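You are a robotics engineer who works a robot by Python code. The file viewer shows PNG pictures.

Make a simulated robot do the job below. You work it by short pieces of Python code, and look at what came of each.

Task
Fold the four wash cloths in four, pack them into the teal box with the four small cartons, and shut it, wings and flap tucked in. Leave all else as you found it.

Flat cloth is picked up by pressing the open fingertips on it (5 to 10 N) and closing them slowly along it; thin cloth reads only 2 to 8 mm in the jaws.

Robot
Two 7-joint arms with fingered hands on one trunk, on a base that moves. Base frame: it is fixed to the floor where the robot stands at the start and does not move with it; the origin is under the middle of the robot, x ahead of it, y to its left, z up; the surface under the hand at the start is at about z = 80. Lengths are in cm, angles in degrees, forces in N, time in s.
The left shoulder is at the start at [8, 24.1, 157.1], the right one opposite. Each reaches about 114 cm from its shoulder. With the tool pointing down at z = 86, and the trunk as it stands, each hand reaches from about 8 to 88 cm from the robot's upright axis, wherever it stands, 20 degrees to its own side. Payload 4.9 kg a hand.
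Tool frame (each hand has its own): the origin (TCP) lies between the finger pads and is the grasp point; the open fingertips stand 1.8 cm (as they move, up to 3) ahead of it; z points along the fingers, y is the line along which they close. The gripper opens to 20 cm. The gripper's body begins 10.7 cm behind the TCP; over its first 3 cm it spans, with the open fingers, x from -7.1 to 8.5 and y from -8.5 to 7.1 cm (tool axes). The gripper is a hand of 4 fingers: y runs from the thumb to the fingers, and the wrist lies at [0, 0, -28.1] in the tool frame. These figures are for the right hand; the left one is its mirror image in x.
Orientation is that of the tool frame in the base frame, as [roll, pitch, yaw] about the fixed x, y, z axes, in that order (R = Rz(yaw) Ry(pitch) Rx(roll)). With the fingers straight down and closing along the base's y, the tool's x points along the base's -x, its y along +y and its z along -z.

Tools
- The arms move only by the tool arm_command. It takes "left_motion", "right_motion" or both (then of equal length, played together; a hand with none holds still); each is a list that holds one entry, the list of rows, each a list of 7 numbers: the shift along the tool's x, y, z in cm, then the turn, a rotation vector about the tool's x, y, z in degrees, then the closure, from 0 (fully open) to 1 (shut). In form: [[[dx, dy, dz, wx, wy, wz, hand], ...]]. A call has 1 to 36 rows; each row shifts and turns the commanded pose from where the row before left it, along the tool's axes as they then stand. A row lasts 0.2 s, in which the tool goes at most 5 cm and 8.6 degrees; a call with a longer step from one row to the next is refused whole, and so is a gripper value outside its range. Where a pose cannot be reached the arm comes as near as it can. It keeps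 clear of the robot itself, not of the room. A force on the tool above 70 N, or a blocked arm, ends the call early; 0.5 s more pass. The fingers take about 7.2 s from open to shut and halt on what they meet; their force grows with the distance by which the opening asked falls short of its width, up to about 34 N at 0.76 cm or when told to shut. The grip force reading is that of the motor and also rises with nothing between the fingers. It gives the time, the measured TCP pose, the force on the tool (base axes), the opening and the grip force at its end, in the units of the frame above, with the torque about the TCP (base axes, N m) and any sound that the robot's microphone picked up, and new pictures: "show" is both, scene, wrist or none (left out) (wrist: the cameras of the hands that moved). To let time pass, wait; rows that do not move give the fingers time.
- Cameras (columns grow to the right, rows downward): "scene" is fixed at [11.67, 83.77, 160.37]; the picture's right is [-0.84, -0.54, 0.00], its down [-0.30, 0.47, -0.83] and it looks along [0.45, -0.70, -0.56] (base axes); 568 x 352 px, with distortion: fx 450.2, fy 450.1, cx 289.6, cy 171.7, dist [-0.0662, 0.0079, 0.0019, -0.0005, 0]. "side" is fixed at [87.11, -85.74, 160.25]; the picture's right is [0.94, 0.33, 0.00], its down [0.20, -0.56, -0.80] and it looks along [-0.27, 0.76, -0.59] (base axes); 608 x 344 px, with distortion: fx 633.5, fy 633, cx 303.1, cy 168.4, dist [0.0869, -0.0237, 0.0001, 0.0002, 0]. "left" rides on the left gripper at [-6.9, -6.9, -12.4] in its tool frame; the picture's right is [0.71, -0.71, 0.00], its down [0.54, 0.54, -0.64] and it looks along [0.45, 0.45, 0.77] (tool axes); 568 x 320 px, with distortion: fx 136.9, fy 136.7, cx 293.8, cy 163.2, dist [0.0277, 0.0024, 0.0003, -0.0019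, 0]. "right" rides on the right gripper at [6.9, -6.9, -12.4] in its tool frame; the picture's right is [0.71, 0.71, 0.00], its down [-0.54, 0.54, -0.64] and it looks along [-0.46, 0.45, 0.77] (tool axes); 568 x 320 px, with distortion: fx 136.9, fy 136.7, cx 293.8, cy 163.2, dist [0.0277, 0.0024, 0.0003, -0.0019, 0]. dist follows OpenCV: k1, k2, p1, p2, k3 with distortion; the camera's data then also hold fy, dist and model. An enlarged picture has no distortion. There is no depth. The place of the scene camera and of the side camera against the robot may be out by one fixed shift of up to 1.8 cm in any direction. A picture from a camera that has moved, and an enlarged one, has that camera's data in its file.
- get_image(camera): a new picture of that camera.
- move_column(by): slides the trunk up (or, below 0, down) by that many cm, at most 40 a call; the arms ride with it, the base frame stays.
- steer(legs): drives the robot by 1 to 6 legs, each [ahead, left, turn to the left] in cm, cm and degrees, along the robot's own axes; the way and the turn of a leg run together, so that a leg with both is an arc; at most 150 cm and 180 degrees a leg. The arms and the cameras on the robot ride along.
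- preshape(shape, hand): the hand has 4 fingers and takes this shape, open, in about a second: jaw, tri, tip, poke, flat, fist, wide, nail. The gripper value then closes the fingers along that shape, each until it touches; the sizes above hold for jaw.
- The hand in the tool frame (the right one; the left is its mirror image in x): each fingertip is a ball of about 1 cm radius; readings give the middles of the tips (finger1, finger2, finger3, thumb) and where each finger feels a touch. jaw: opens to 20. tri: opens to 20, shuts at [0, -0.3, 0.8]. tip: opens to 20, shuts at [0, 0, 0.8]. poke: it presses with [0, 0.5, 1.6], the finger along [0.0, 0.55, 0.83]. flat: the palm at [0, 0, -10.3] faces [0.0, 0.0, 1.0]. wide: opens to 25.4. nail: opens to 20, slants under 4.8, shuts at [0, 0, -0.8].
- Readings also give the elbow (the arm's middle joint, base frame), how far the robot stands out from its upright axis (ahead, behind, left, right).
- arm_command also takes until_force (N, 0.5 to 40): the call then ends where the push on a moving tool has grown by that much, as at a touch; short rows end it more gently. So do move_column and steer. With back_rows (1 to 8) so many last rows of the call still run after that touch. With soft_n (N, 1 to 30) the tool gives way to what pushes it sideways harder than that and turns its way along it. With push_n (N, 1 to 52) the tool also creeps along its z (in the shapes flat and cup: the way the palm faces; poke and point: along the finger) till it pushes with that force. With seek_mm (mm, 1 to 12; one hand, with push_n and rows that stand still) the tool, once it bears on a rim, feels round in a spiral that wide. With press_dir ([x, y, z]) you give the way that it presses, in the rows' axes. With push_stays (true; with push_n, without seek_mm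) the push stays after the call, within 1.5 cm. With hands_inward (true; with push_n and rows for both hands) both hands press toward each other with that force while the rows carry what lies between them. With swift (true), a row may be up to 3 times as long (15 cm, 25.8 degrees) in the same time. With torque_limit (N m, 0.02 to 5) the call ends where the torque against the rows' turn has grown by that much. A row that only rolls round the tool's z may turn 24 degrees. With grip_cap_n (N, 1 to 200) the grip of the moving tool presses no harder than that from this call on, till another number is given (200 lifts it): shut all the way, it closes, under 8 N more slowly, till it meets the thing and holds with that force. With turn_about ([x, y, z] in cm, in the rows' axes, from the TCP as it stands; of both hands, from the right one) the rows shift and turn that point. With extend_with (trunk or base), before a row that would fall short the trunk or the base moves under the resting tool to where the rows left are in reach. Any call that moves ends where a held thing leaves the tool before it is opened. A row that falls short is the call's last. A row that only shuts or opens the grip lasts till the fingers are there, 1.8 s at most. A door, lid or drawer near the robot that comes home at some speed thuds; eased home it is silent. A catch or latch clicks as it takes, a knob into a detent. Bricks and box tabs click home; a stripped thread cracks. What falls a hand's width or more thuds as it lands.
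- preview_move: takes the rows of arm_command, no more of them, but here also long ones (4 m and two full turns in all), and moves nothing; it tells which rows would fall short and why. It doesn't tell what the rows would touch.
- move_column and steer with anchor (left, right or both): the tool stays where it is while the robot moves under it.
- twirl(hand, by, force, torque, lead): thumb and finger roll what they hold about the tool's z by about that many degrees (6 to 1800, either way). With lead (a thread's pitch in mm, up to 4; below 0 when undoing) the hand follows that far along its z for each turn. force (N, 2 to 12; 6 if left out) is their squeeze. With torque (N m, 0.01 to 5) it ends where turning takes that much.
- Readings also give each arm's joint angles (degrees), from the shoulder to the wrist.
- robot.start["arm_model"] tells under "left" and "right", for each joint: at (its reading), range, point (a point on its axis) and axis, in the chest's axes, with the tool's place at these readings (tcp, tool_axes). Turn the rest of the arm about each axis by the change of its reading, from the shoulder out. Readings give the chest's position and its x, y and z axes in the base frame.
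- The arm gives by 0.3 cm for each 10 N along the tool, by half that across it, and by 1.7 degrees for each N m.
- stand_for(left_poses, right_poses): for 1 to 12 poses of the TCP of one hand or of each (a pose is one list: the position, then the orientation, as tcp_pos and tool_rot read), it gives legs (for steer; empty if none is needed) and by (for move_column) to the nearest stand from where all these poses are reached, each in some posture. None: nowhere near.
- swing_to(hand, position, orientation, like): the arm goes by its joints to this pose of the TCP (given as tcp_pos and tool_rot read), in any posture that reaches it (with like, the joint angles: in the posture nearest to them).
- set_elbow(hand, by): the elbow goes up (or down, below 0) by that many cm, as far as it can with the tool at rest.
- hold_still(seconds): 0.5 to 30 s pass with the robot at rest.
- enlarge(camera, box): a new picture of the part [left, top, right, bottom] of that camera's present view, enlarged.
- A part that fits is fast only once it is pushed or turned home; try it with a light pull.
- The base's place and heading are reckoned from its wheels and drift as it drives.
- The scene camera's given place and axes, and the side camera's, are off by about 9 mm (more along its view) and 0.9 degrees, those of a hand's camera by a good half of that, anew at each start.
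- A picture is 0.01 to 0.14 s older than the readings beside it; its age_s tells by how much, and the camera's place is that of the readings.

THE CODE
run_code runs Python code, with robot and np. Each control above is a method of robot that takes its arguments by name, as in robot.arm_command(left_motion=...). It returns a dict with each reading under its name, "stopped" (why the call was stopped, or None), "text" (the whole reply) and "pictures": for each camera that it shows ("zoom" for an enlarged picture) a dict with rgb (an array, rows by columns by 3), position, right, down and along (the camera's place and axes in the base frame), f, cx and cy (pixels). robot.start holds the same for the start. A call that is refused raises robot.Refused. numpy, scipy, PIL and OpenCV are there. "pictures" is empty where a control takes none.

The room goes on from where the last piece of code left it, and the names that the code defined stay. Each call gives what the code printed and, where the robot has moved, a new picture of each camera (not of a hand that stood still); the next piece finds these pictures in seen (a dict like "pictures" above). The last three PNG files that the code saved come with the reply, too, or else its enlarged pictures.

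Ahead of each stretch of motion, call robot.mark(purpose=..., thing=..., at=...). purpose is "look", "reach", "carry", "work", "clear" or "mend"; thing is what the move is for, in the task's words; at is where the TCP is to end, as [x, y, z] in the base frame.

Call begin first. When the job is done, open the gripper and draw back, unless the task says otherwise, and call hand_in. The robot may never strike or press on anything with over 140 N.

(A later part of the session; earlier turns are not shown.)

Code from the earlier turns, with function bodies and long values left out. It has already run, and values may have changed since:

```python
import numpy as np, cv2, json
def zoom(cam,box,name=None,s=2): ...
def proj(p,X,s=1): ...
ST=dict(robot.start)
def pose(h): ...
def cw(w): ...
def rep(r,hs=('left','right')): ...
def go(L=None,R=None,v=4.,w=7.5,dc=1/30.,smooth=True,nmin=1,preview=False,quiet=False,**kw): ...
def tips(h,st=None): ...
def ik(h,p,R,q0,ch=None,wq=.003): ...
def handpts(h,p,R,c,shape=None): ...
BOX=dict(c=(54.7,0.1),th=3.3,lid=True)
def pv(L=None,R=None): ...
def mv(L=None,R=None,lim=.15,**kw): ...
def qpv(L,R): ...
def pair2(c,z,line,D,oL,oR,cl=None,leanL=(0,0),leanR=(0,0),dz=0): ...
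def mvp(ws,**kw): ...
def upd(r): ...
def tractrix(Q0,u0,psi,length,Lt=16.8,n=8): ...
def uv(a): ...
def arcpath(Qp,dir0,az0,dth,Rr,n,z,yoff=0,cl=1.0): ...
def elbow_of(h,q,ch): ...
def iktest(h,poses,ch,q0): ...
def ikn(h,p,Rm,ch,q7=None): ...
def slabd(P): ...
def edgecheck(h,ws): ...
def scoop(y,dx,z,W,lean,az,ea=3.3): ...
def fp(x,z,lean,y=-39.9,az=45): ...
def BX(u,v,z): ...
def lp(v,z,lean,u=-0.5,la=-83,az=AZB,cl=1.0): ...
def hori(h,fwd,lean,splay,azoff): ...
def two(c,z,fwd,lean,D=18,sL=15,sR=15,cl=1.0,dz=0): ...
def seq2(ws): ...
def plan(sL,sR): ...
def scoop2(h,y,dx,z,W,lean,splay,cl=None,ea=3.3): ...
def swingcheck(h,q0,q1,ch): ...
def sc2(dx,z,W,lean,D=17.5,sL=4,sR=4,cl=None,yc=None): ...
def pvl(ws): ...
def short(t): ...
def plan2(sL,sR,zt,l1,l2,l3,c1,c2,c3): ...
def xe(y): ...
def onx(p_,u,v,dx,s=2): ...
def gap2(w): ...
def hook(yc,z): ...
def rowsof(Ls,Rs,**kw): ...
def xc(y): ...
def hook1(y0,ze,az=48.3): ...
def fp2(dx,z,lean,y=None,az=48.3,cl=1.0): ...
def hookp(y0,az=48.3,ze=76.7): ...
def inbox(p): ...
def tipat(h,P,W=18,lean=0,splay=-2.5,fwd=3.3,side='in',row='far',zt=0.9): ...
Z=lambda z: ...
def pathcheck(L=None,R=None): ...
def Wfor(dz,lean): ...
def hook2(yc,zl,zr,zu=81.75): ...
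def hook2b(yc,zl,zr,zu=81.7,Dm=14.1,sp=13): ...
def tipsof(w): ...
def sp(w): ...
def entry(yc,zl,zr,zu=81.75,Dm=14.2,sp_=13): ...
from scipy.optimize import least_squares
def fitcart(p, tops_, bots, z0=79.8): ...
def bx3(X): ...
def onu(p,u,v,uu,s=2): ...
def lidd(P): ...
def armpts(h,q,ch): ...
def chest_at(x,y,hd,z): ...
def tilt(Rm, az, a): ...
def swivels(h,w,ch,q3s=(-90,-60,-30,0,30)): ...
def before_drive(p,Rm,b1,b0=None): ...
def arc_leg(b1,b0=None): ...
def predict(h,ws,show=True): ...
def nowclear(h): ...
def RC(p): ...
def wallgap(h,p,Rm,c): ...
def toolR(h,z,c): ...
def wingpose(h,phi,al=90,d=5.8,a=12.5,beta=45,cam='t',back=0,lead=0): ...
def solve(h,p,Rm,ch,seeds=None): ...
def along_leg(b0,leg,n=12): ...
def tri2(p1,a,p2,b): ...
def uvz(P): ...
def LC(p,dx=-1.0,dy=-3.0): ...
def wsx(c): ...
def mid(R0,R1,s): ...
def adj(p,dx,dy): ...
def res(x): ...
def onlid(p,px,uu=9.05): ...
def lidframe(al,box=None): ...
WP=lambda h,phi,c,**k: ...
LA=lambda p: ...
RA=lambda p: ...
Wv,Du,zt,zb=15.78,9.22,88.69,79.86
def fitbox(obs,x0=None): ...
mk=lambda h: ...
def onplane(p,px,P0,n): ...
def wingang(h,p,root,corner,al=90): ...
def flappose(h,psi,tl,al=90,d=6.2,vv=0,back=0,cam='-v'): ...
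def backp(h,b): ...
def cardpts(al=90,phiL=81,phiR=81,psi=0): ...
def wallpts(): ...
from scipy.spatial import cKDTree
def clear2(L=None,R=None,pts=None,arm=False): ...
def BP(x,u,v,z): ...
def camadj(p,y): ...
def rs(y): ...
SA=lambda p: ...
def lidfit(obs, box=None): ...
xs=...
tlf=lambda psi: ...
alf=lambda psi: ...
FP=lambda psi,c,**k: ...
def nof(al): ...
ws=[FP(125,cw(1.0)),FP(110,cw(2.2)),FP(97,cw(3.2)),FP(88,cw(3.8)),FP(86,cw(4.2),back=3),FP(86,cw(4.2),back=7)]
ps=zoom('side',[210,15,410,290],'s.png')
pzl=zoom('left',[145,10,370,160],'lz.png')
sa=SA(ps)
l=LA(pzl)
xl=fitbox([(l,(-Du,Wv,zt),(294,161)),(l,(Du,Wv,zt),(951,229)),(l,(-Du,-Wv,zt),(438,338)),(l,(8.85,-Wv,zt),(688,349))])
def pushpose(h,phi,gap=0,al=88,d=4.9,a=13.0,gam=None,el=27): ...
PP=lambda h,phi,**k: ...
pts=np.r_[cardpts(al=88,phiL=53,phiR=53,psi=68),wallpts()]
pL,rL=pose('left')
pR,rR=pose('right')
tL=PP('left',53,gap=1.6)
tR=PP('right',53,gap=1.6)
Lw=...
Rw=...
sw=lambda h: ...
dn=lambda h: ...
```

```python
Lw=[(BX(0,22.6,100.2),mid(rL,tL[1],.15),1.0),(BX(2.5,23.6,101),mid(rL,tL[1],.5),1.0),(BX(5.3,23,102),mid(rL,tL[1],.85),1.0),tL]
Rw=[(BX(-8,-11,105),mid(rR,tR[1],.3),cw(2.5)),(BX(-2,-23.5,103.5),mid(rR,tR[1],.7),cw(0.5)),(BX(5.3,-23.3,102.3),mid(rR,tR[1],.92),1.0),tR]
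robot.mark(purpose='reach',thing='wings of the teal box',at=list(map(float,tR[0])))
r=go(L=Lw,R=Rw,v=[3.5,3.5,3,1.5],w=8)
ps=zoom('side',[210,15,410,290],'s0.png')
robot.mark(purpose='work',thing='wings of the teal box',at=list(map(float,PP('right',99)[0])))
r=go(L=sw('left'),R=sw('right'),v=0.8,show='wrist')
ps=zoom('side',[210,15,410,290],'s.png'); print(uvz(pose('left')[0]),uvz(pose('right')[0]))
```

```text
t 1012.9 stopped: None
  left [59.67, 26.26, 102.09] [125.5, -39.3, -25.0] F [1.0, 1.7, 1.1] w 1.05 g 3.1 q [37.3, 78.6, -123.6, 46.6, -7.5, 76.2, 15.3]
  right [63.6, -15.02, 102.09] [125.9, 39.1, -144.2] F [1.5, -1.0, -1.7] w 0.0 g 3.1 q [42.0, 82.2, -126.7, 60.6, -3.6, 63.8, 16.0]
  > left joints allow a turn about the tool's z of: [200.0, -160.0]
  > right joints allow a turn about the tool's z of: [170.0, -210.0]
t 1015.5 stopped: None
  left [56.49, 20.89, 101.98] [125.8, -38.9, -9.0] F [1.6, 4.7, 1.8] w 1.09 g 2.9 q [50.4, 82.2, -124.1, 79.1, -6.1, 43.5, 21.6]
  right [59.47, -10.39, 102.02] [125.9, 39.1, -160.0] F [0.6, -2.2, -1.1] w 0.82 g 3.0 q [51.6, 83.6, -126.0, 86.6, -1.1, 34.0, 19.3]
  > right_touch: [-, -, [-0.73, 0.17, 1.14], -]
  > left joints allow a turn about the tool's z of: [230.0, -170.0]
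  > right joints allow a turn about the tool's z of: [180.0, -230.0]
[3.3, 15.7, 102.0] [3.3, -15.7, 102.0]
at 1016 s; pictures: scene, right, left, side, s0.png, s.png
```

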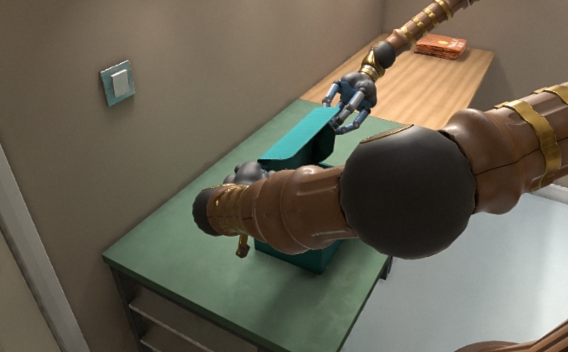

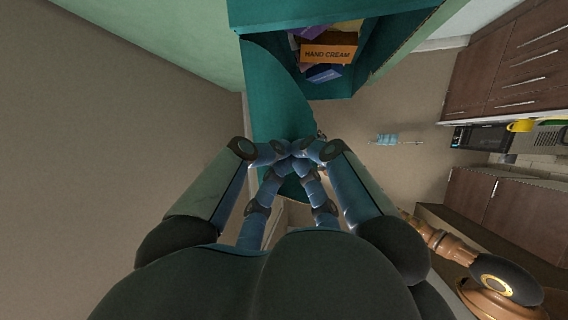

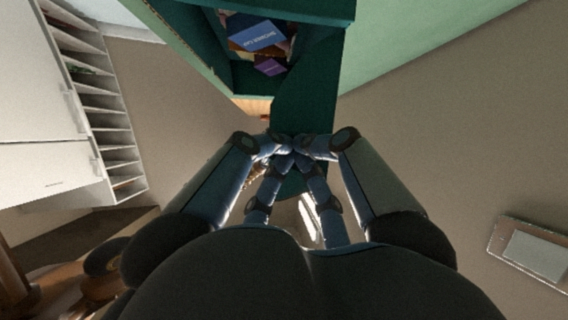

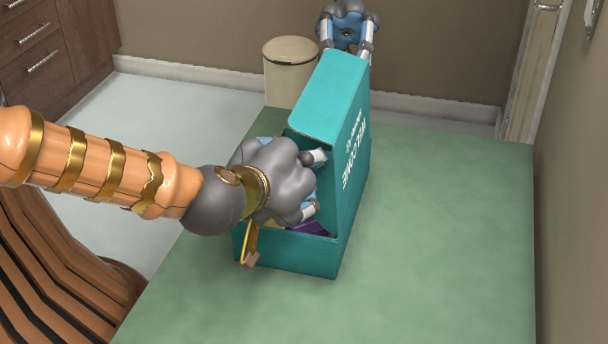

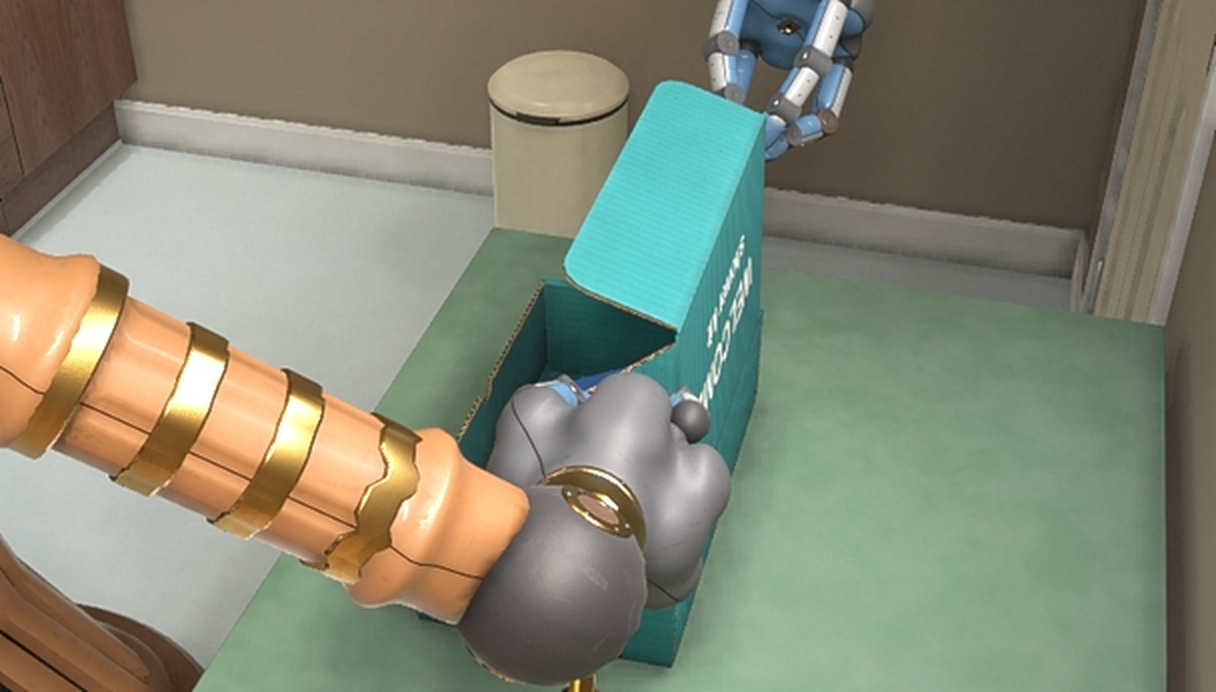

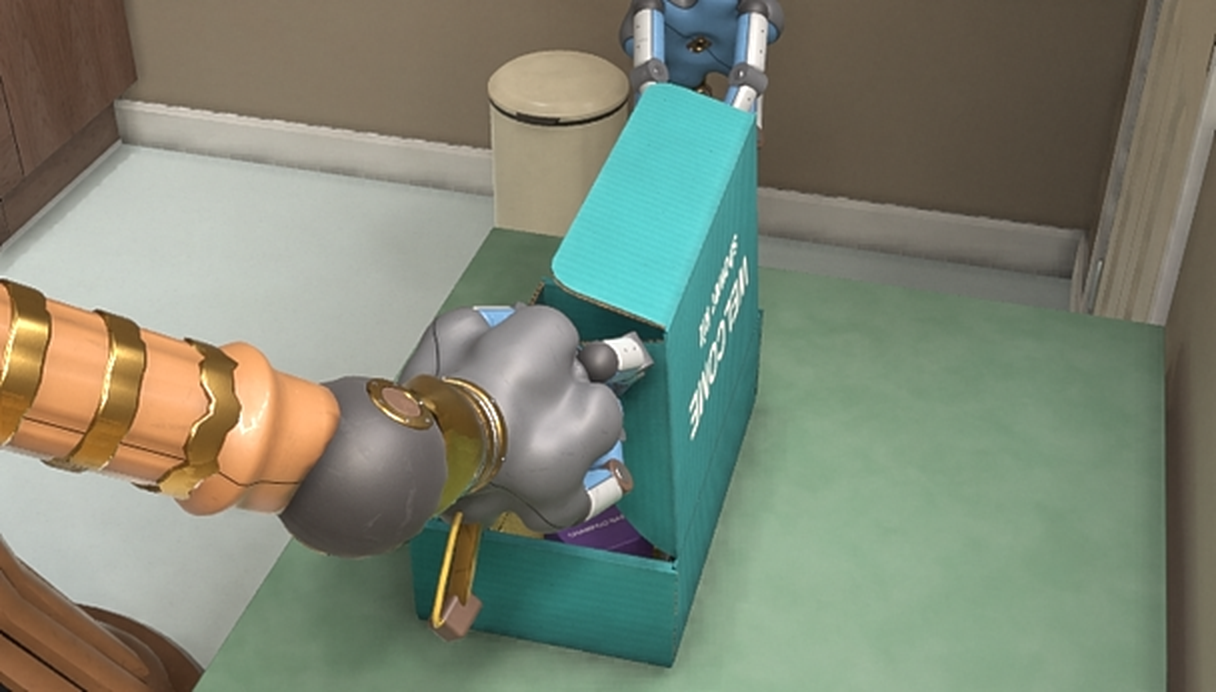

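```python
pzl=zoom('left',[200,0,380,220],'lz.png'); pzr=zoom('right',[210,0,390,220],'rz.png'); pc=zoom('scene',[280,95,380,185],'c.png')
for h in('left','right'): print([uvz(t) for t in tips(h)])
```

```text
[[2.5, 15.3, 100.9], [2.8, 14.6, 102.4], [4.4, 15.0, 102.2], [4.2, 15.6, 100.8]]
[[2.5, -15.4, 100.9], [2.6, -14.5, 102.4], [4.3, -15.0, 102.4], [4.1, -15.7, 101.0]]
at 1019 s; pictures: lz.png, rz.png, c.png
```

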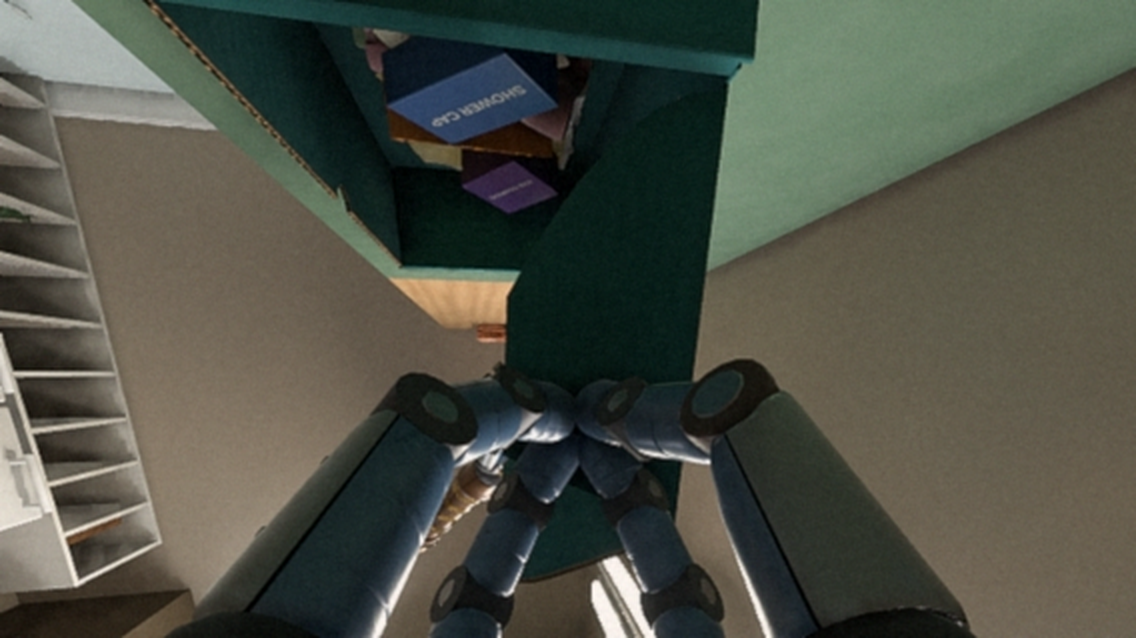

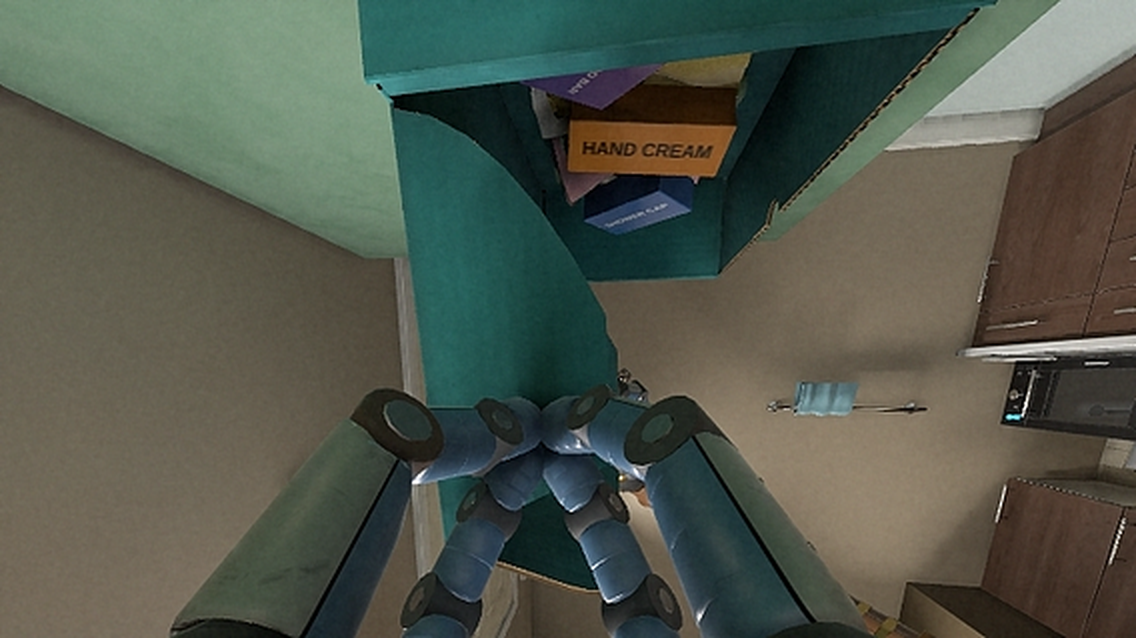

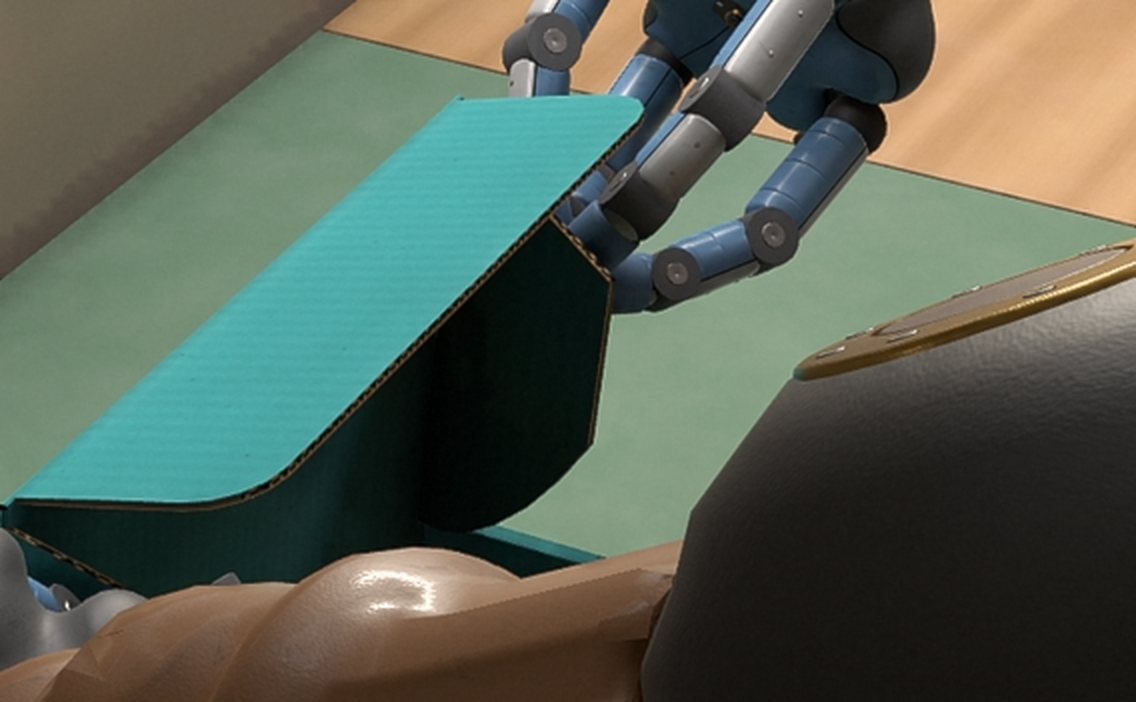

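```python
robot.mark(purpose='work',thing='lid of the teal box',at=list(map(float,PP('right',99,al=36)[0])))
als=(83,78,73,68,63,58)
r=go(L=[PP('left',99.5,al=a_) for a_ in als],R=[PP('right',99.5,al=a_) for a_ in als],v=0.7,show='wrist')
ps=zoom('side',[210,15,410,290],'s.png'); pzl=zoom('left',[170,0,400,220],'lz.png'); pzr=zoom('right',[190,0,420,220],'rz.png')
```

```text
t 1022.6 stopped: None
  left [50.94, 20.42, 97.47] [125.8, -38.9, -9.1] F [2.5, 1.5, -0.4] w 1.12 g 3.1 q [55.0, 78.9, -126.9, 84.3, -8.5, 39.7, 18.1]
  right [53.71, -10.77, 97.41] [125.9, 39.0, -160.5] F [1.4, -0.8, -1.5] w 0.68 g 2.4 q [56.1, 79.4, -128.8, 92.0, -3.5, 29.2, 15.5]
  > left joints allow a turn about the tool's z of: [220.0, -180.0]
  > right joints allow a turn about the tool's z of: [190.0, -230.0]
at 1024 s; pictures: scene, right, left, side, s.png, lz.png, rz.png
```

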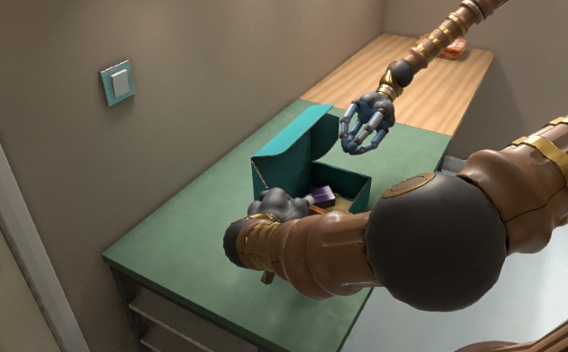

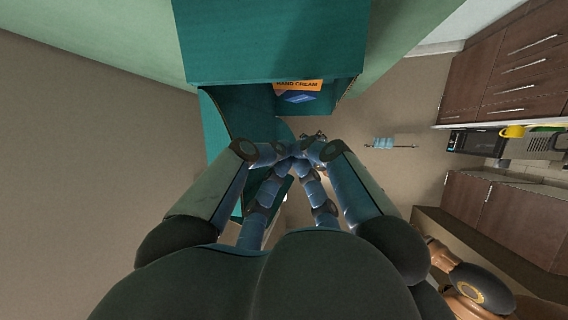

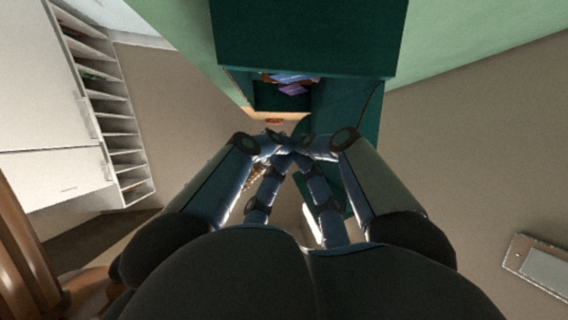

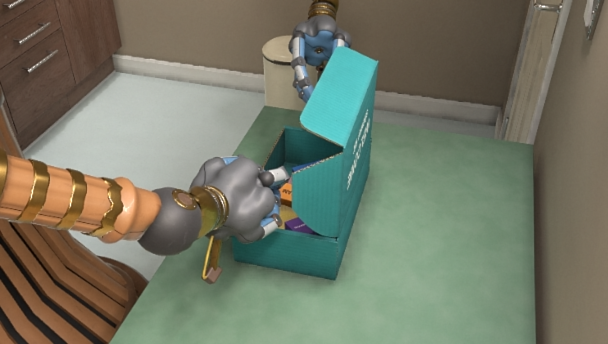

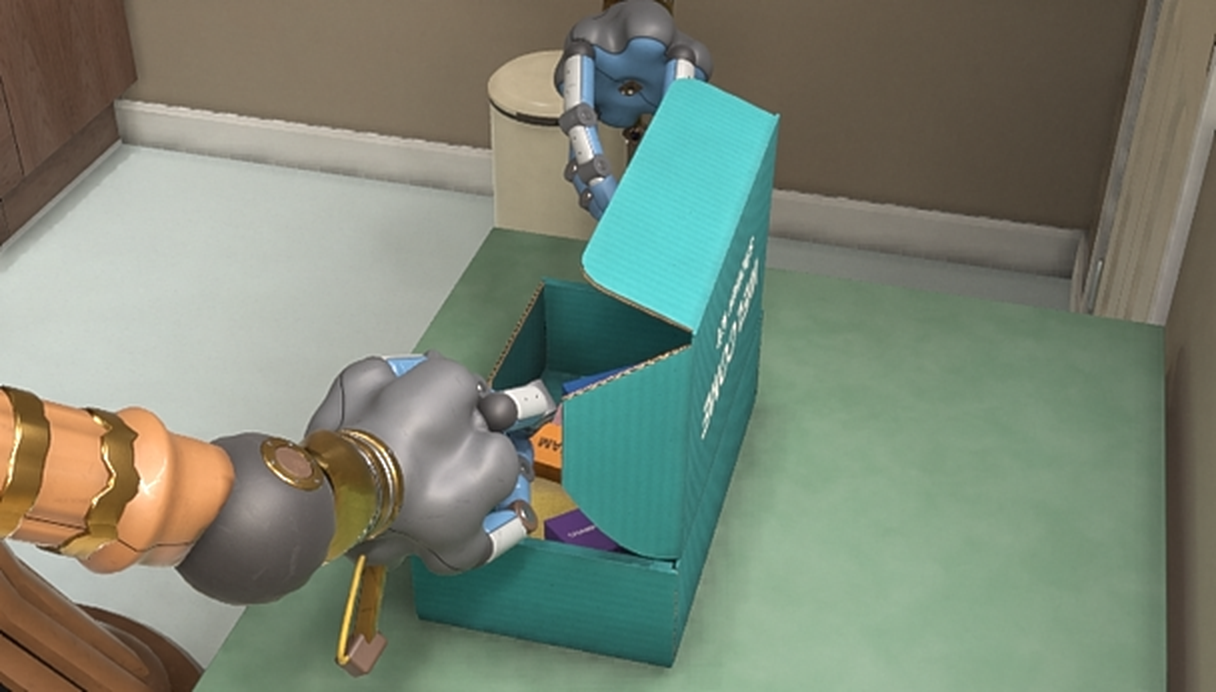

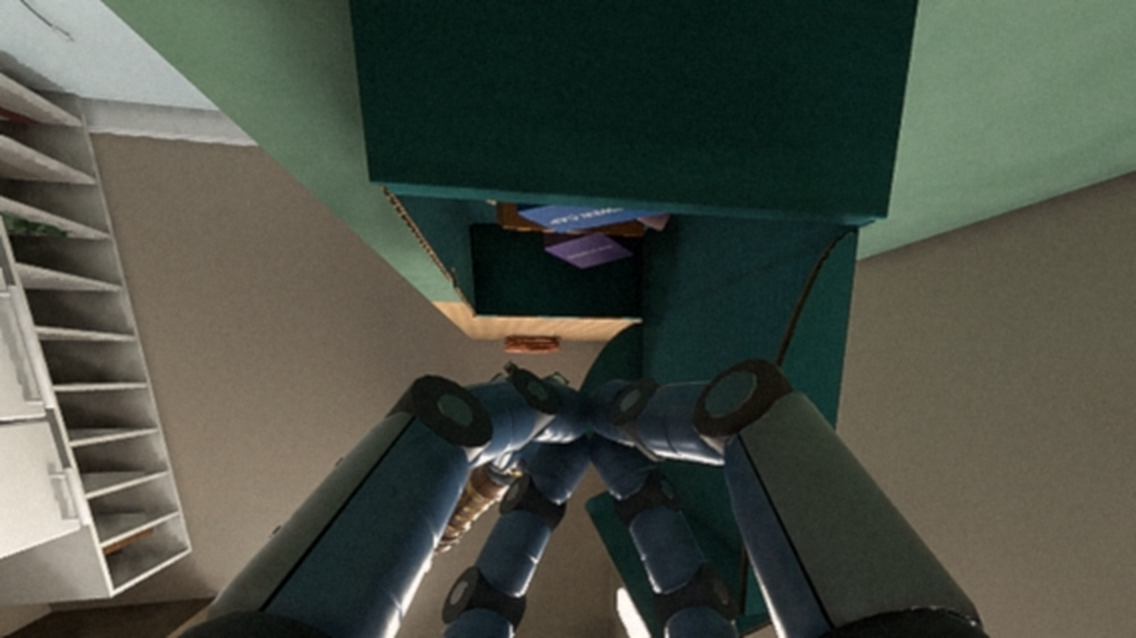

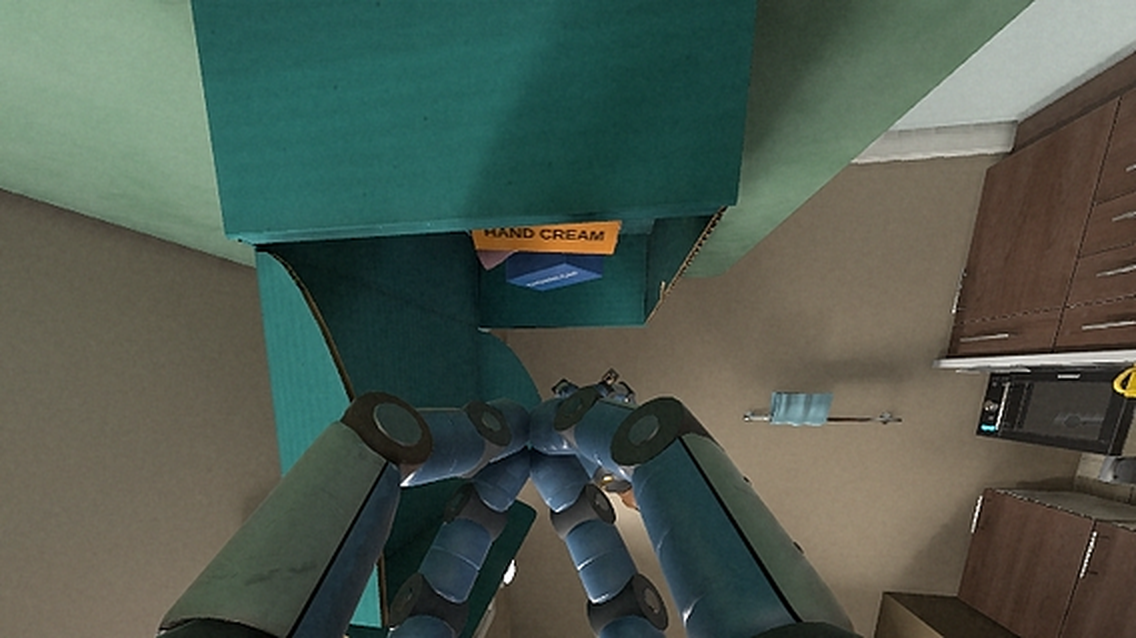

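```python
sa=SA(ps)
x=lidfit([(sa,('crease',-14.2),(694,333)),(sa,('crease',14.2),(778,114)),(sa,('flap',-13.0,7.4),(583,268)),(sa,('flap',13.0,7.4),(682,80)),(sa,('wing',-1,14.4),(563,399))])
l,r_=LA(pzl),RA(pzr)
fitbox([(l,(-Du,Wv,zt),(370,181)),(l,(Du,Wv,zt),(888,218)),(r_,(Du,-Wv,zt),(225,236)),(r_,(-Du,-Wv,zt),(737,205))]); print(BOX)
WC_=8.6
def cornerpose(h,phi,al,a=14.0,gap=0,gam=-25,el=30,d=5.5,W=None):
    H,A,N,V=lidframe(al); s=1 if h=='left' else -1; f=np.radians(phi); rr=1+(W or WC_)/2
    e=np.cos(f)*s*V+np.sin(f)*N; m=np.sin(f)*s*V-np.cos(f)*N; g=np.radians(gam); E=np.radians(el)
    z=-(np.cos(E)*(np.cos(g)*s*V+np.sin(g)*N)+np.sin(E)*A); Rm=toolR(h,z,-A)
    T=Rm.apply([[rr,0,.8],[0,rr,.8],[-rr,0,.8],[0,-rr,.8]]); i=np.argmax(T@A+T@N)
    return H+s*14.15*V+a*A+d*e+(1.2+gap)*m-T[i],Rm
def lidc(P,al):
    H,A,N,V=lidframe(al); P=np.atleast_2d(P)-H; return np.round(np.c_[P@A,P@N,P@V],1)
p_,Rm=cornerpose('left',98,90); rr=5.3; print(lidc(p_+Rm.apply([[rr,0,.8],[0,rr,.8],[-rr,0,.8],[0,-rr,.8]]),90))
b=ST['robot x, y, heading']
for dx,dz in ((0,0),(0,-10),(7,0)):
    ch=chest_at(b[0]+dx*np.cos(np.radians(b[2])),b[1]+dx*np.sin(np.radians(b[2])),b[2],ST['chest position'][2]+dz)
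    for h in('left','right'):
        q=np.array(ST[h+'_joint angles'],float); out=[]
        for w in (cornerpose(h,53,92,gap=2),cornerpose(h,98,92),cornerpose(h,98,60),cornerpose(h,98,30)):
            q,e,el=ik(h,*w,q,ch); out.append((np.round(q).astype(int).tolist(),round(float(e),1)))
        print(dx,dz,h,out)
for a_ in (60,45,35,30,25):
    P=handpts('left',*cornerpose('left',98,a_),cw(WC_)); print(a_,'walls',round(float((cKDTree(wallpts()).query(P[:,:3])[0]-P[:,3]).min()),1),'table',round(float((P[:,2]-P[:,3]).min()-79.9),1))
```

```text
lid,flap,wingL,wingR [91.4 69.7 60.  59.6] [-1.  2. -1.  5.  4.  1.  1.  1. -5.  2.]
box [54.83  5.22  5.87] res [ -1.  -3.   6.  -1.   3.  -7.  -1. -16.]
{'c': (np.float64(54.70509497035061), np.float64(4.981476255266161)), 'th': 5.358361660224565, 'lid': True}
[[14.  -1.2 11.4]
 [14.   5.6 14.6]
 [ 7.5  4.  18. ]
 [ 7.5 -2.8 14.8]]
0 0 left [([17, 72, -123, 11, -13, 98, 8], 5.7), ([14, 71, -122, 11, -13, 99, 9], 2.7), ([42, 79, -120, 67, -26, 56, -6], 0.0), ([58, 70, -119, 86, -40, 32, -27], 0.0)]
0 0 right [([18, 71, -125, 11, -9, 98, 10], 3.2), ([14, 70, -124, 11, -9, 98, 11], 0.5), ([44, 81, -123, 75, -24, 47, -4], 0.0), ([59, 72, -123, 92, -39, 21, -23], 0.0)]
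0 -10 left [([18, 77, -115, 11, -19, 105, 13], 3.5), ([14, 76, -114, 11, -18, 107, 15], 0.4), ([47, 83, -111, 76, -34, 59, 5], 0.0), ([62, 76, -113, 96, -50, 34, -12], 0.0)]
0 -10 right [([18, 77, -124, 11, -8, 105, 14], 0.9), ([26, 84, -124, 39, -8, 88, 18], 0.0), ([47, 90, -120, 84, -22, 47, 3], 0.0), ([59, 83, -121, 103, -39, 19, -15], 0.0)]
7 0 left [([18, 71, -127, 11, -10, 103, 6], 1.1), ([26, 77, -128, 39, -11, 88, 10], 0.0), ([48, 83, -125, 82, -25, 47, -7], 0.0), ([64, 73, -126, 97, -40, 25, -28], 0.0)]
7 0 right [([28, 76, -130, 35, -8, 89, 9], 0.0), ([31, 80, -130, 53, -8, 77, 12], 0.0), ([50, 84, -128, 89, -23, 39, -5], 0.0), ([64, 75, -130, 103, -40, 14, -25], 0.0)]
60 walls 4.1 table 12.0
45 walls 2.4 table 9.9
35 walls 1.5 table 8.5
30 walls 1.2 table 7.7
25 walls -0.2 table 7.0
at 1024 s; pictures: none, as the robot has not moved
```

```python
BOX['c']=(54.75,5.05); BOX['th']=5.5
b=ST['robot x, y, heading']; b1=[b[0]+11*np.cos(np.radians(b[2])),b[1]+11*np.sin(np.radians(b[2])),b[2]]
pts=np.r_[cardpts(al=91.5,phiL=56,phiR=56,psi=69),wallpts()]; tr=cKDTree(pts); H,A,N,V=lidframe(91.5); cC=cw(WC_)
W_={}
for h,s in(('left',1),('right',-1)):
    p_,Rm=cornerpose(h,56,91.5,gap=1.5,gam=-28); tgt=(p_+s*5.0*V+1.0*N,Rm); pre=before_drive(*tgt,b1); p0,R0_=pose(h)
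    W_[h]=[(p0+s*5*V+1.0*N,mid(R0_,pre[1],.3),cw(2)),(pre[0],pre[1],cC)]
    print(h,uvz(tgt[0]),[round(float((tr.query((P:=handpts(h,pre[0]+k*(tgt[0]-pre[0]),Rm,cC))[:,:3])[0]-P[:,3]).min()),1) for k in np.linspace(0,1,8)])
    q=ik(h,*tgt,np.array(ST[h+'_joint angles'],float),chest_at(*b1,147)); print(np.round(q[0]),q[1])
o=clear2(W_['left'],W_['right'],pts); print(pv(L=W_['left'],R=W_['right']))
```

```text
left [9.8, 25.0, 99.9] [0.9, 0.8, 1.4, 2.3, 3.2, 4.2, 4.7, 5.3]
[  31.   77. -129.   35.  -15.   96.    4.] 0.007757047842140292
right [9.8, -25.0, 99.9] [1.8, 1.6, 1.9, 2.7, 3.6, 4.4, 4.9, 5.3]
[  37.   81. -132.   51.  -11.   84.    6.] 0.0042733823230855575
left [-0.6  0.1  0.9  1.5  1.3  1.1  1.   0.9  0.9  0.8  0.9]
right [-0.3  0.3  1.1  1.6  1.6  1.5  1.4  1.4  1.5  1.6  1.8]
gap 29.5
True
at 1026 s; pictures: scene, side
```

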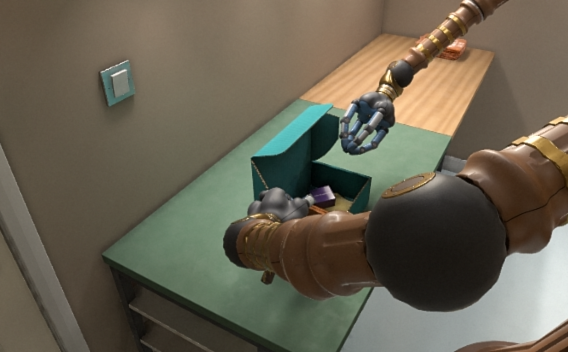

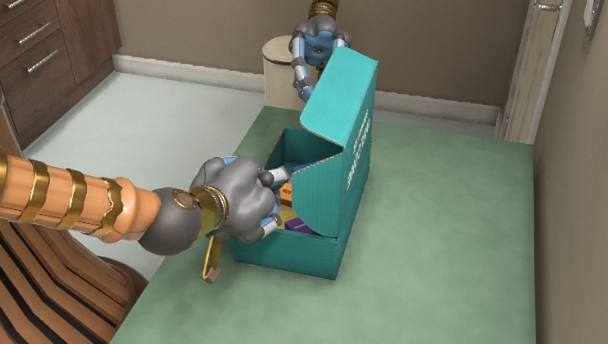

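```python
pts=np.r_[cardpts(al=89,phiL=53,phiR=53,psi=69),wallpts()]; tr=cKDTree(pts)
for h,s in(('left',1),('right',-1)):
    p_,Rm=cornerpose(h,56,91.5,gap=1.5,gam=-26); tgt=(p_+s*6.8*V+2.0*N,Rm); pre=before_drive(*tgt,b1); p0,R0_=pose(h)
    W_[h]=[(p0+s*5*V+1.6*N,mid(R0_,pre[1],.3),cw(2)),(pre[0],pre[1],cC)]
    print(h,uvz(tgt[0]),[round(float((tr.query((P:=handpts(h,pre[0]+k*(tgt[0]-pre[0]),Rm,cC))[:,:3])[0]-P[:,3]).min()),1) for k in np.linspace(0,1,8)])
if pv(L=W_['left'],R=W_['right']):
    robot.mark(purpose='mend',thing='wings of the teal box',at=list(map(float,cornerpose('right',56,90)[0])))
    r=go(L=W_['left'],R=W_['right'],v=2)
    r=robot.steer(legs=[[11,0,0]]); upd(r); rep(r); print(r['robot x, y, heading'])
    ps=zoom('side',[210,15,410,290],'s.png'); pzl=zoom('left',[120,0,400,200],'lz.png'); pzr=zoom('right',[190,0,470,200],'rz.png')
```

```text
left [8.7, 26.9, 100.0] [2.7, 2.5, 2.7, 3.4, 4.4, 5.4, 6.1, 6.5]
right [8.7, -26.9, 100.0] [3.6, 3.3, 3.3, 3.8, 4.7, 5.6, 6.2, 6.5]
t 1031.5 stopped: None
  left [49.96, 31.13, 99.99] [128.3, -37.0, -46.6] F [0.4, 0.6, -1.0] w 8.5 g 0.0 q [38.0, 78.9, -127.0, 45.0, -17.8, 91.0, 5.4]
  right [55.21, -22.47, 99.99] [127.3, 37.3, -123.1] F [1.8, 0.6, -2.9] w 8.5 g 0.0 q [43.6, 80.7, -127.0, 57.4, -16.9, 81.9, 9.1]
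  > left joints allow a turn about the tool's z of: [190.0, -170.0]
  > right joints allow a turn about the tool's z of: [170.0, -200.0]
t 1033.2 stopped: None
  left [60.71, 32.66, 100.14] [128.4, -37.1, -46.6] F [-0.1, 2.2, -1.6] w 8.5 g 0.0 q [38.1, 79.0, -127.0, 45.2, -17.8, 90.9, 5.4]
  right [65.95, -21.03, 100.13] [127.4, 37.4, -123.1] F [1.0, 1.0, -2.3] w 8.53 g 0.1 q [43.7, 80.8, -127.0, 57.5, -16.9, 81.8, 9.1]
[-2.87, -4.06, 7.5]
at 1033 s; pictures: scene, right, left, side, s.png, lz.png, rz.png
```

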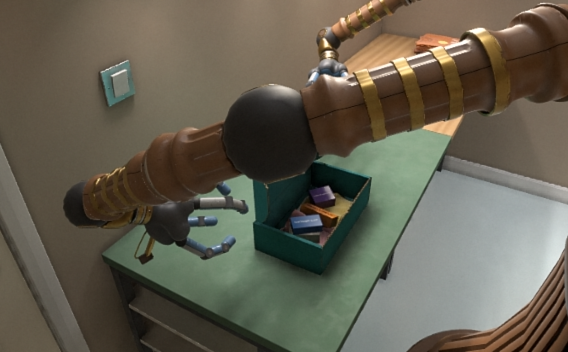

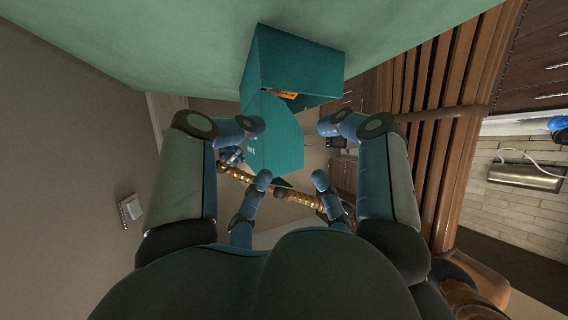

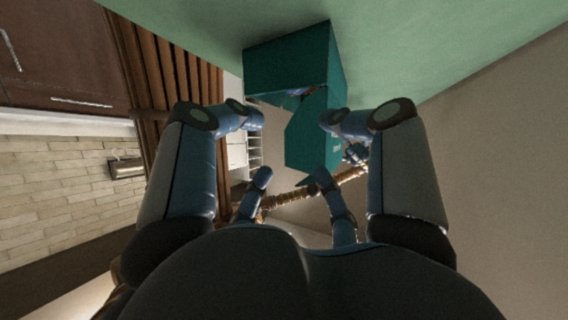

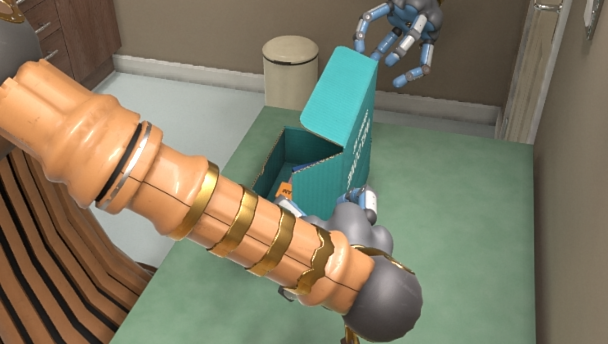

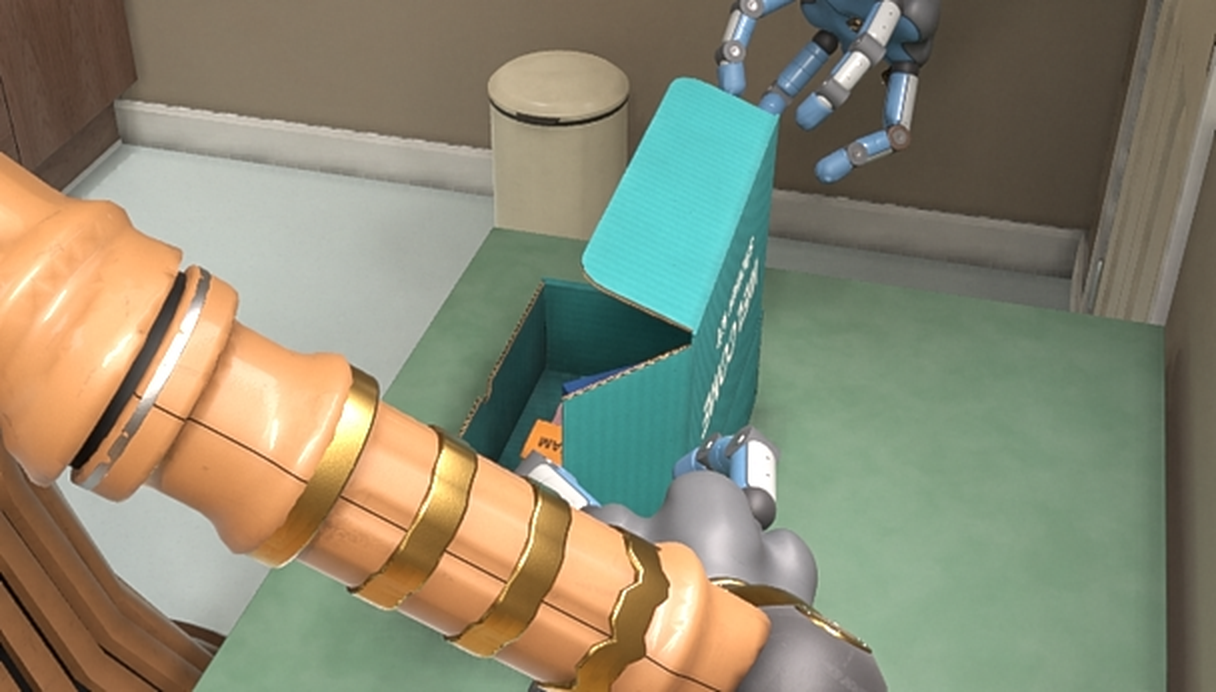

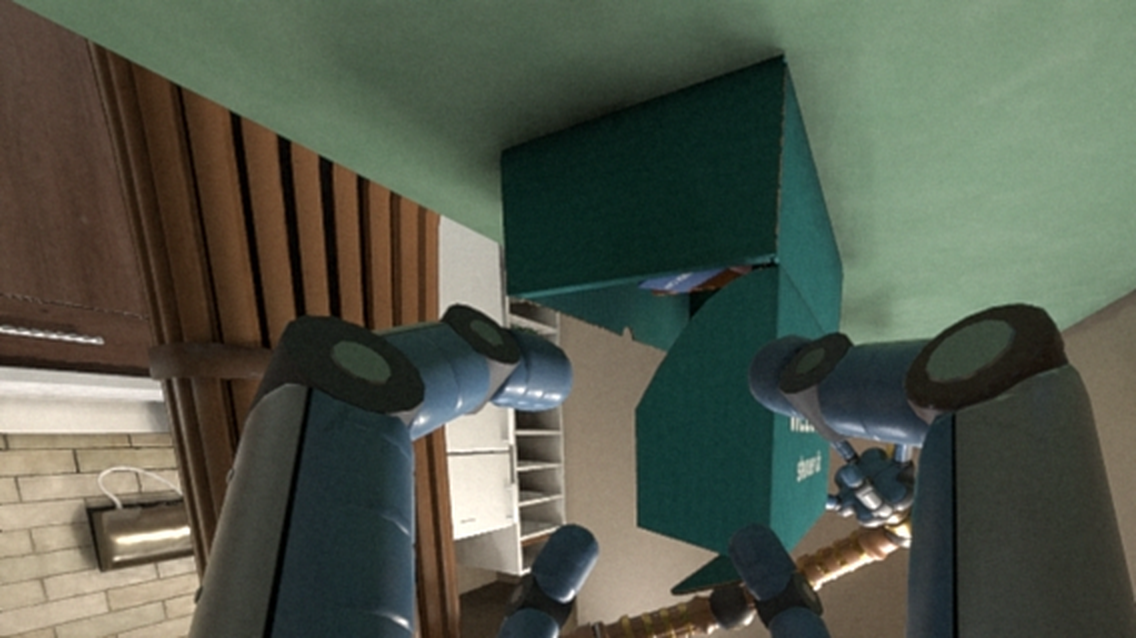

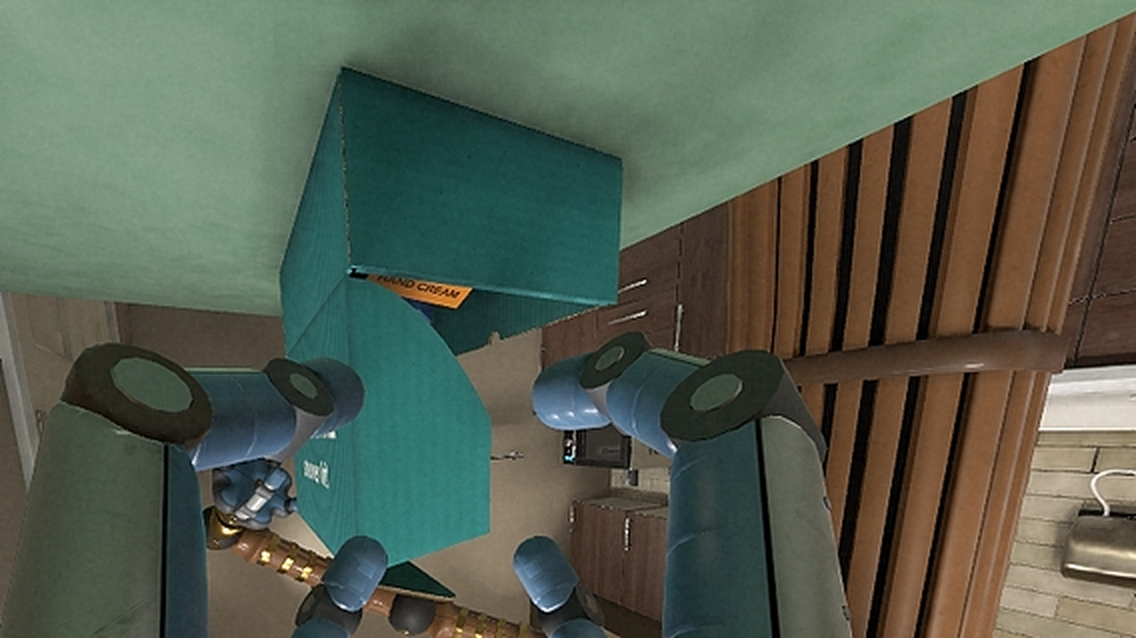

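```python
obsL=[((-Du,Wv,zb),(503,150)),((Du,Wv,zb),(783,55)),((-Du,Wv,zt),(508,293)),((Du,Wv,zt),(776,256)),((Du,-Wv,zb),(843,270))]
obsR=[((Du,-Wv,zb),(343,67)),((-Du,-Wv,zb),(621,157)),((-Du,-Wv,zt),(615,301)),((Du,-Wv,zt),(350,266)),((Du,Wv,zb),(281,272))]
def fit2(pl_,obsL,pr_,obsR):
    def res(x):
        l=adj(pl_,x[3],x[4]); r_=adj(pr_,x[5],x[6])
        return np.r_[np.concatenate([(proj(l,BP(x,*a),2)[0]-b)/2 for a,b in obsL]+[(proj(r_,BP(x,*a),2)[0]-b)/2 for a,b in obsR]),(x[3:]-[0.37,-1.03,-1.15,1.36])/0.8]
    s=least_squares(res,[*BOX['c'],BOX['th'],0.37,-1.03,-1.15,1.36]); print(np.round(s.x,2),np.round(s.fun,1)); return s.x
x=fit2(pzl,obsL,pzr,obsR)
BOX['c']=tuple(x[:2]); BOX['th']=float(x[2]); l=adj(pzl,*x[3:5]); r_=adj(pzr,*x[5:7])
xx=lidfit([(l,('wing',1,8.0),(637,410)),(l,('wing',1,14.4),(637,524)),(r_,('wing',-1,8.0),(490,420)),(r_,('wing',-1,14.4),(489,533))])
for h in('left','right'): print(h,[uvz(t) for t in tips(h)])
```

```text
[54.36  5.29  5.23  1.49 -1.03 -0.43  1.96] [-1.3  0.2  0.6 -0.2 -0.5  1.  -1.  -1.   1.1 -0.1 -0.9 -1.6  0.4  0.9 -0.   0.7  1.3 -1.5 -1.4  0.9  1.4 -0.   0.9  0.7]
lid,flap,wingL,wingR [91.1 60.  75.6 46.8] [-3.  8. -1. -4.  3.  2.  2.  5.]
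left [[6.0, 29.4, 96.5], [4.5, 26.0, 103.1], [11.1, 22.8, 102.9], [12.6, 26.2, 96.5]]
right [[6.2, -29.9, 96.6], [4.8, -26.7, 103.0], [11.4, -23.5, 103.0], [12.9, -26.7, 96.5]]
at 1033 s; pictures: none, as the robot has not moved
```

```python
sa=SA(ps); print(np.round(proj(sa,tips('left'),2)), np.round(proj(sa,tips('right'),2)))
pz_=zoom('side',[340,20,450,100],'s.png'); print(np.round(proj(SA(pz_),tips('left'),2)))
pc=zoom('scene',[190,170,380,280],'c.png')
```

```text
[[758. 141.]
 [737.  85.]
 [812. 114.]
 [830. 169.]] [[565. 626.]
 [556. 497.]
 [685. 482.]
 [694. 608.]]
[[389. 440.]
 [317. 249.]
 [576. 349.]
 [636. 536.]]
at 1033 s; pictures: s.png, c.png
```

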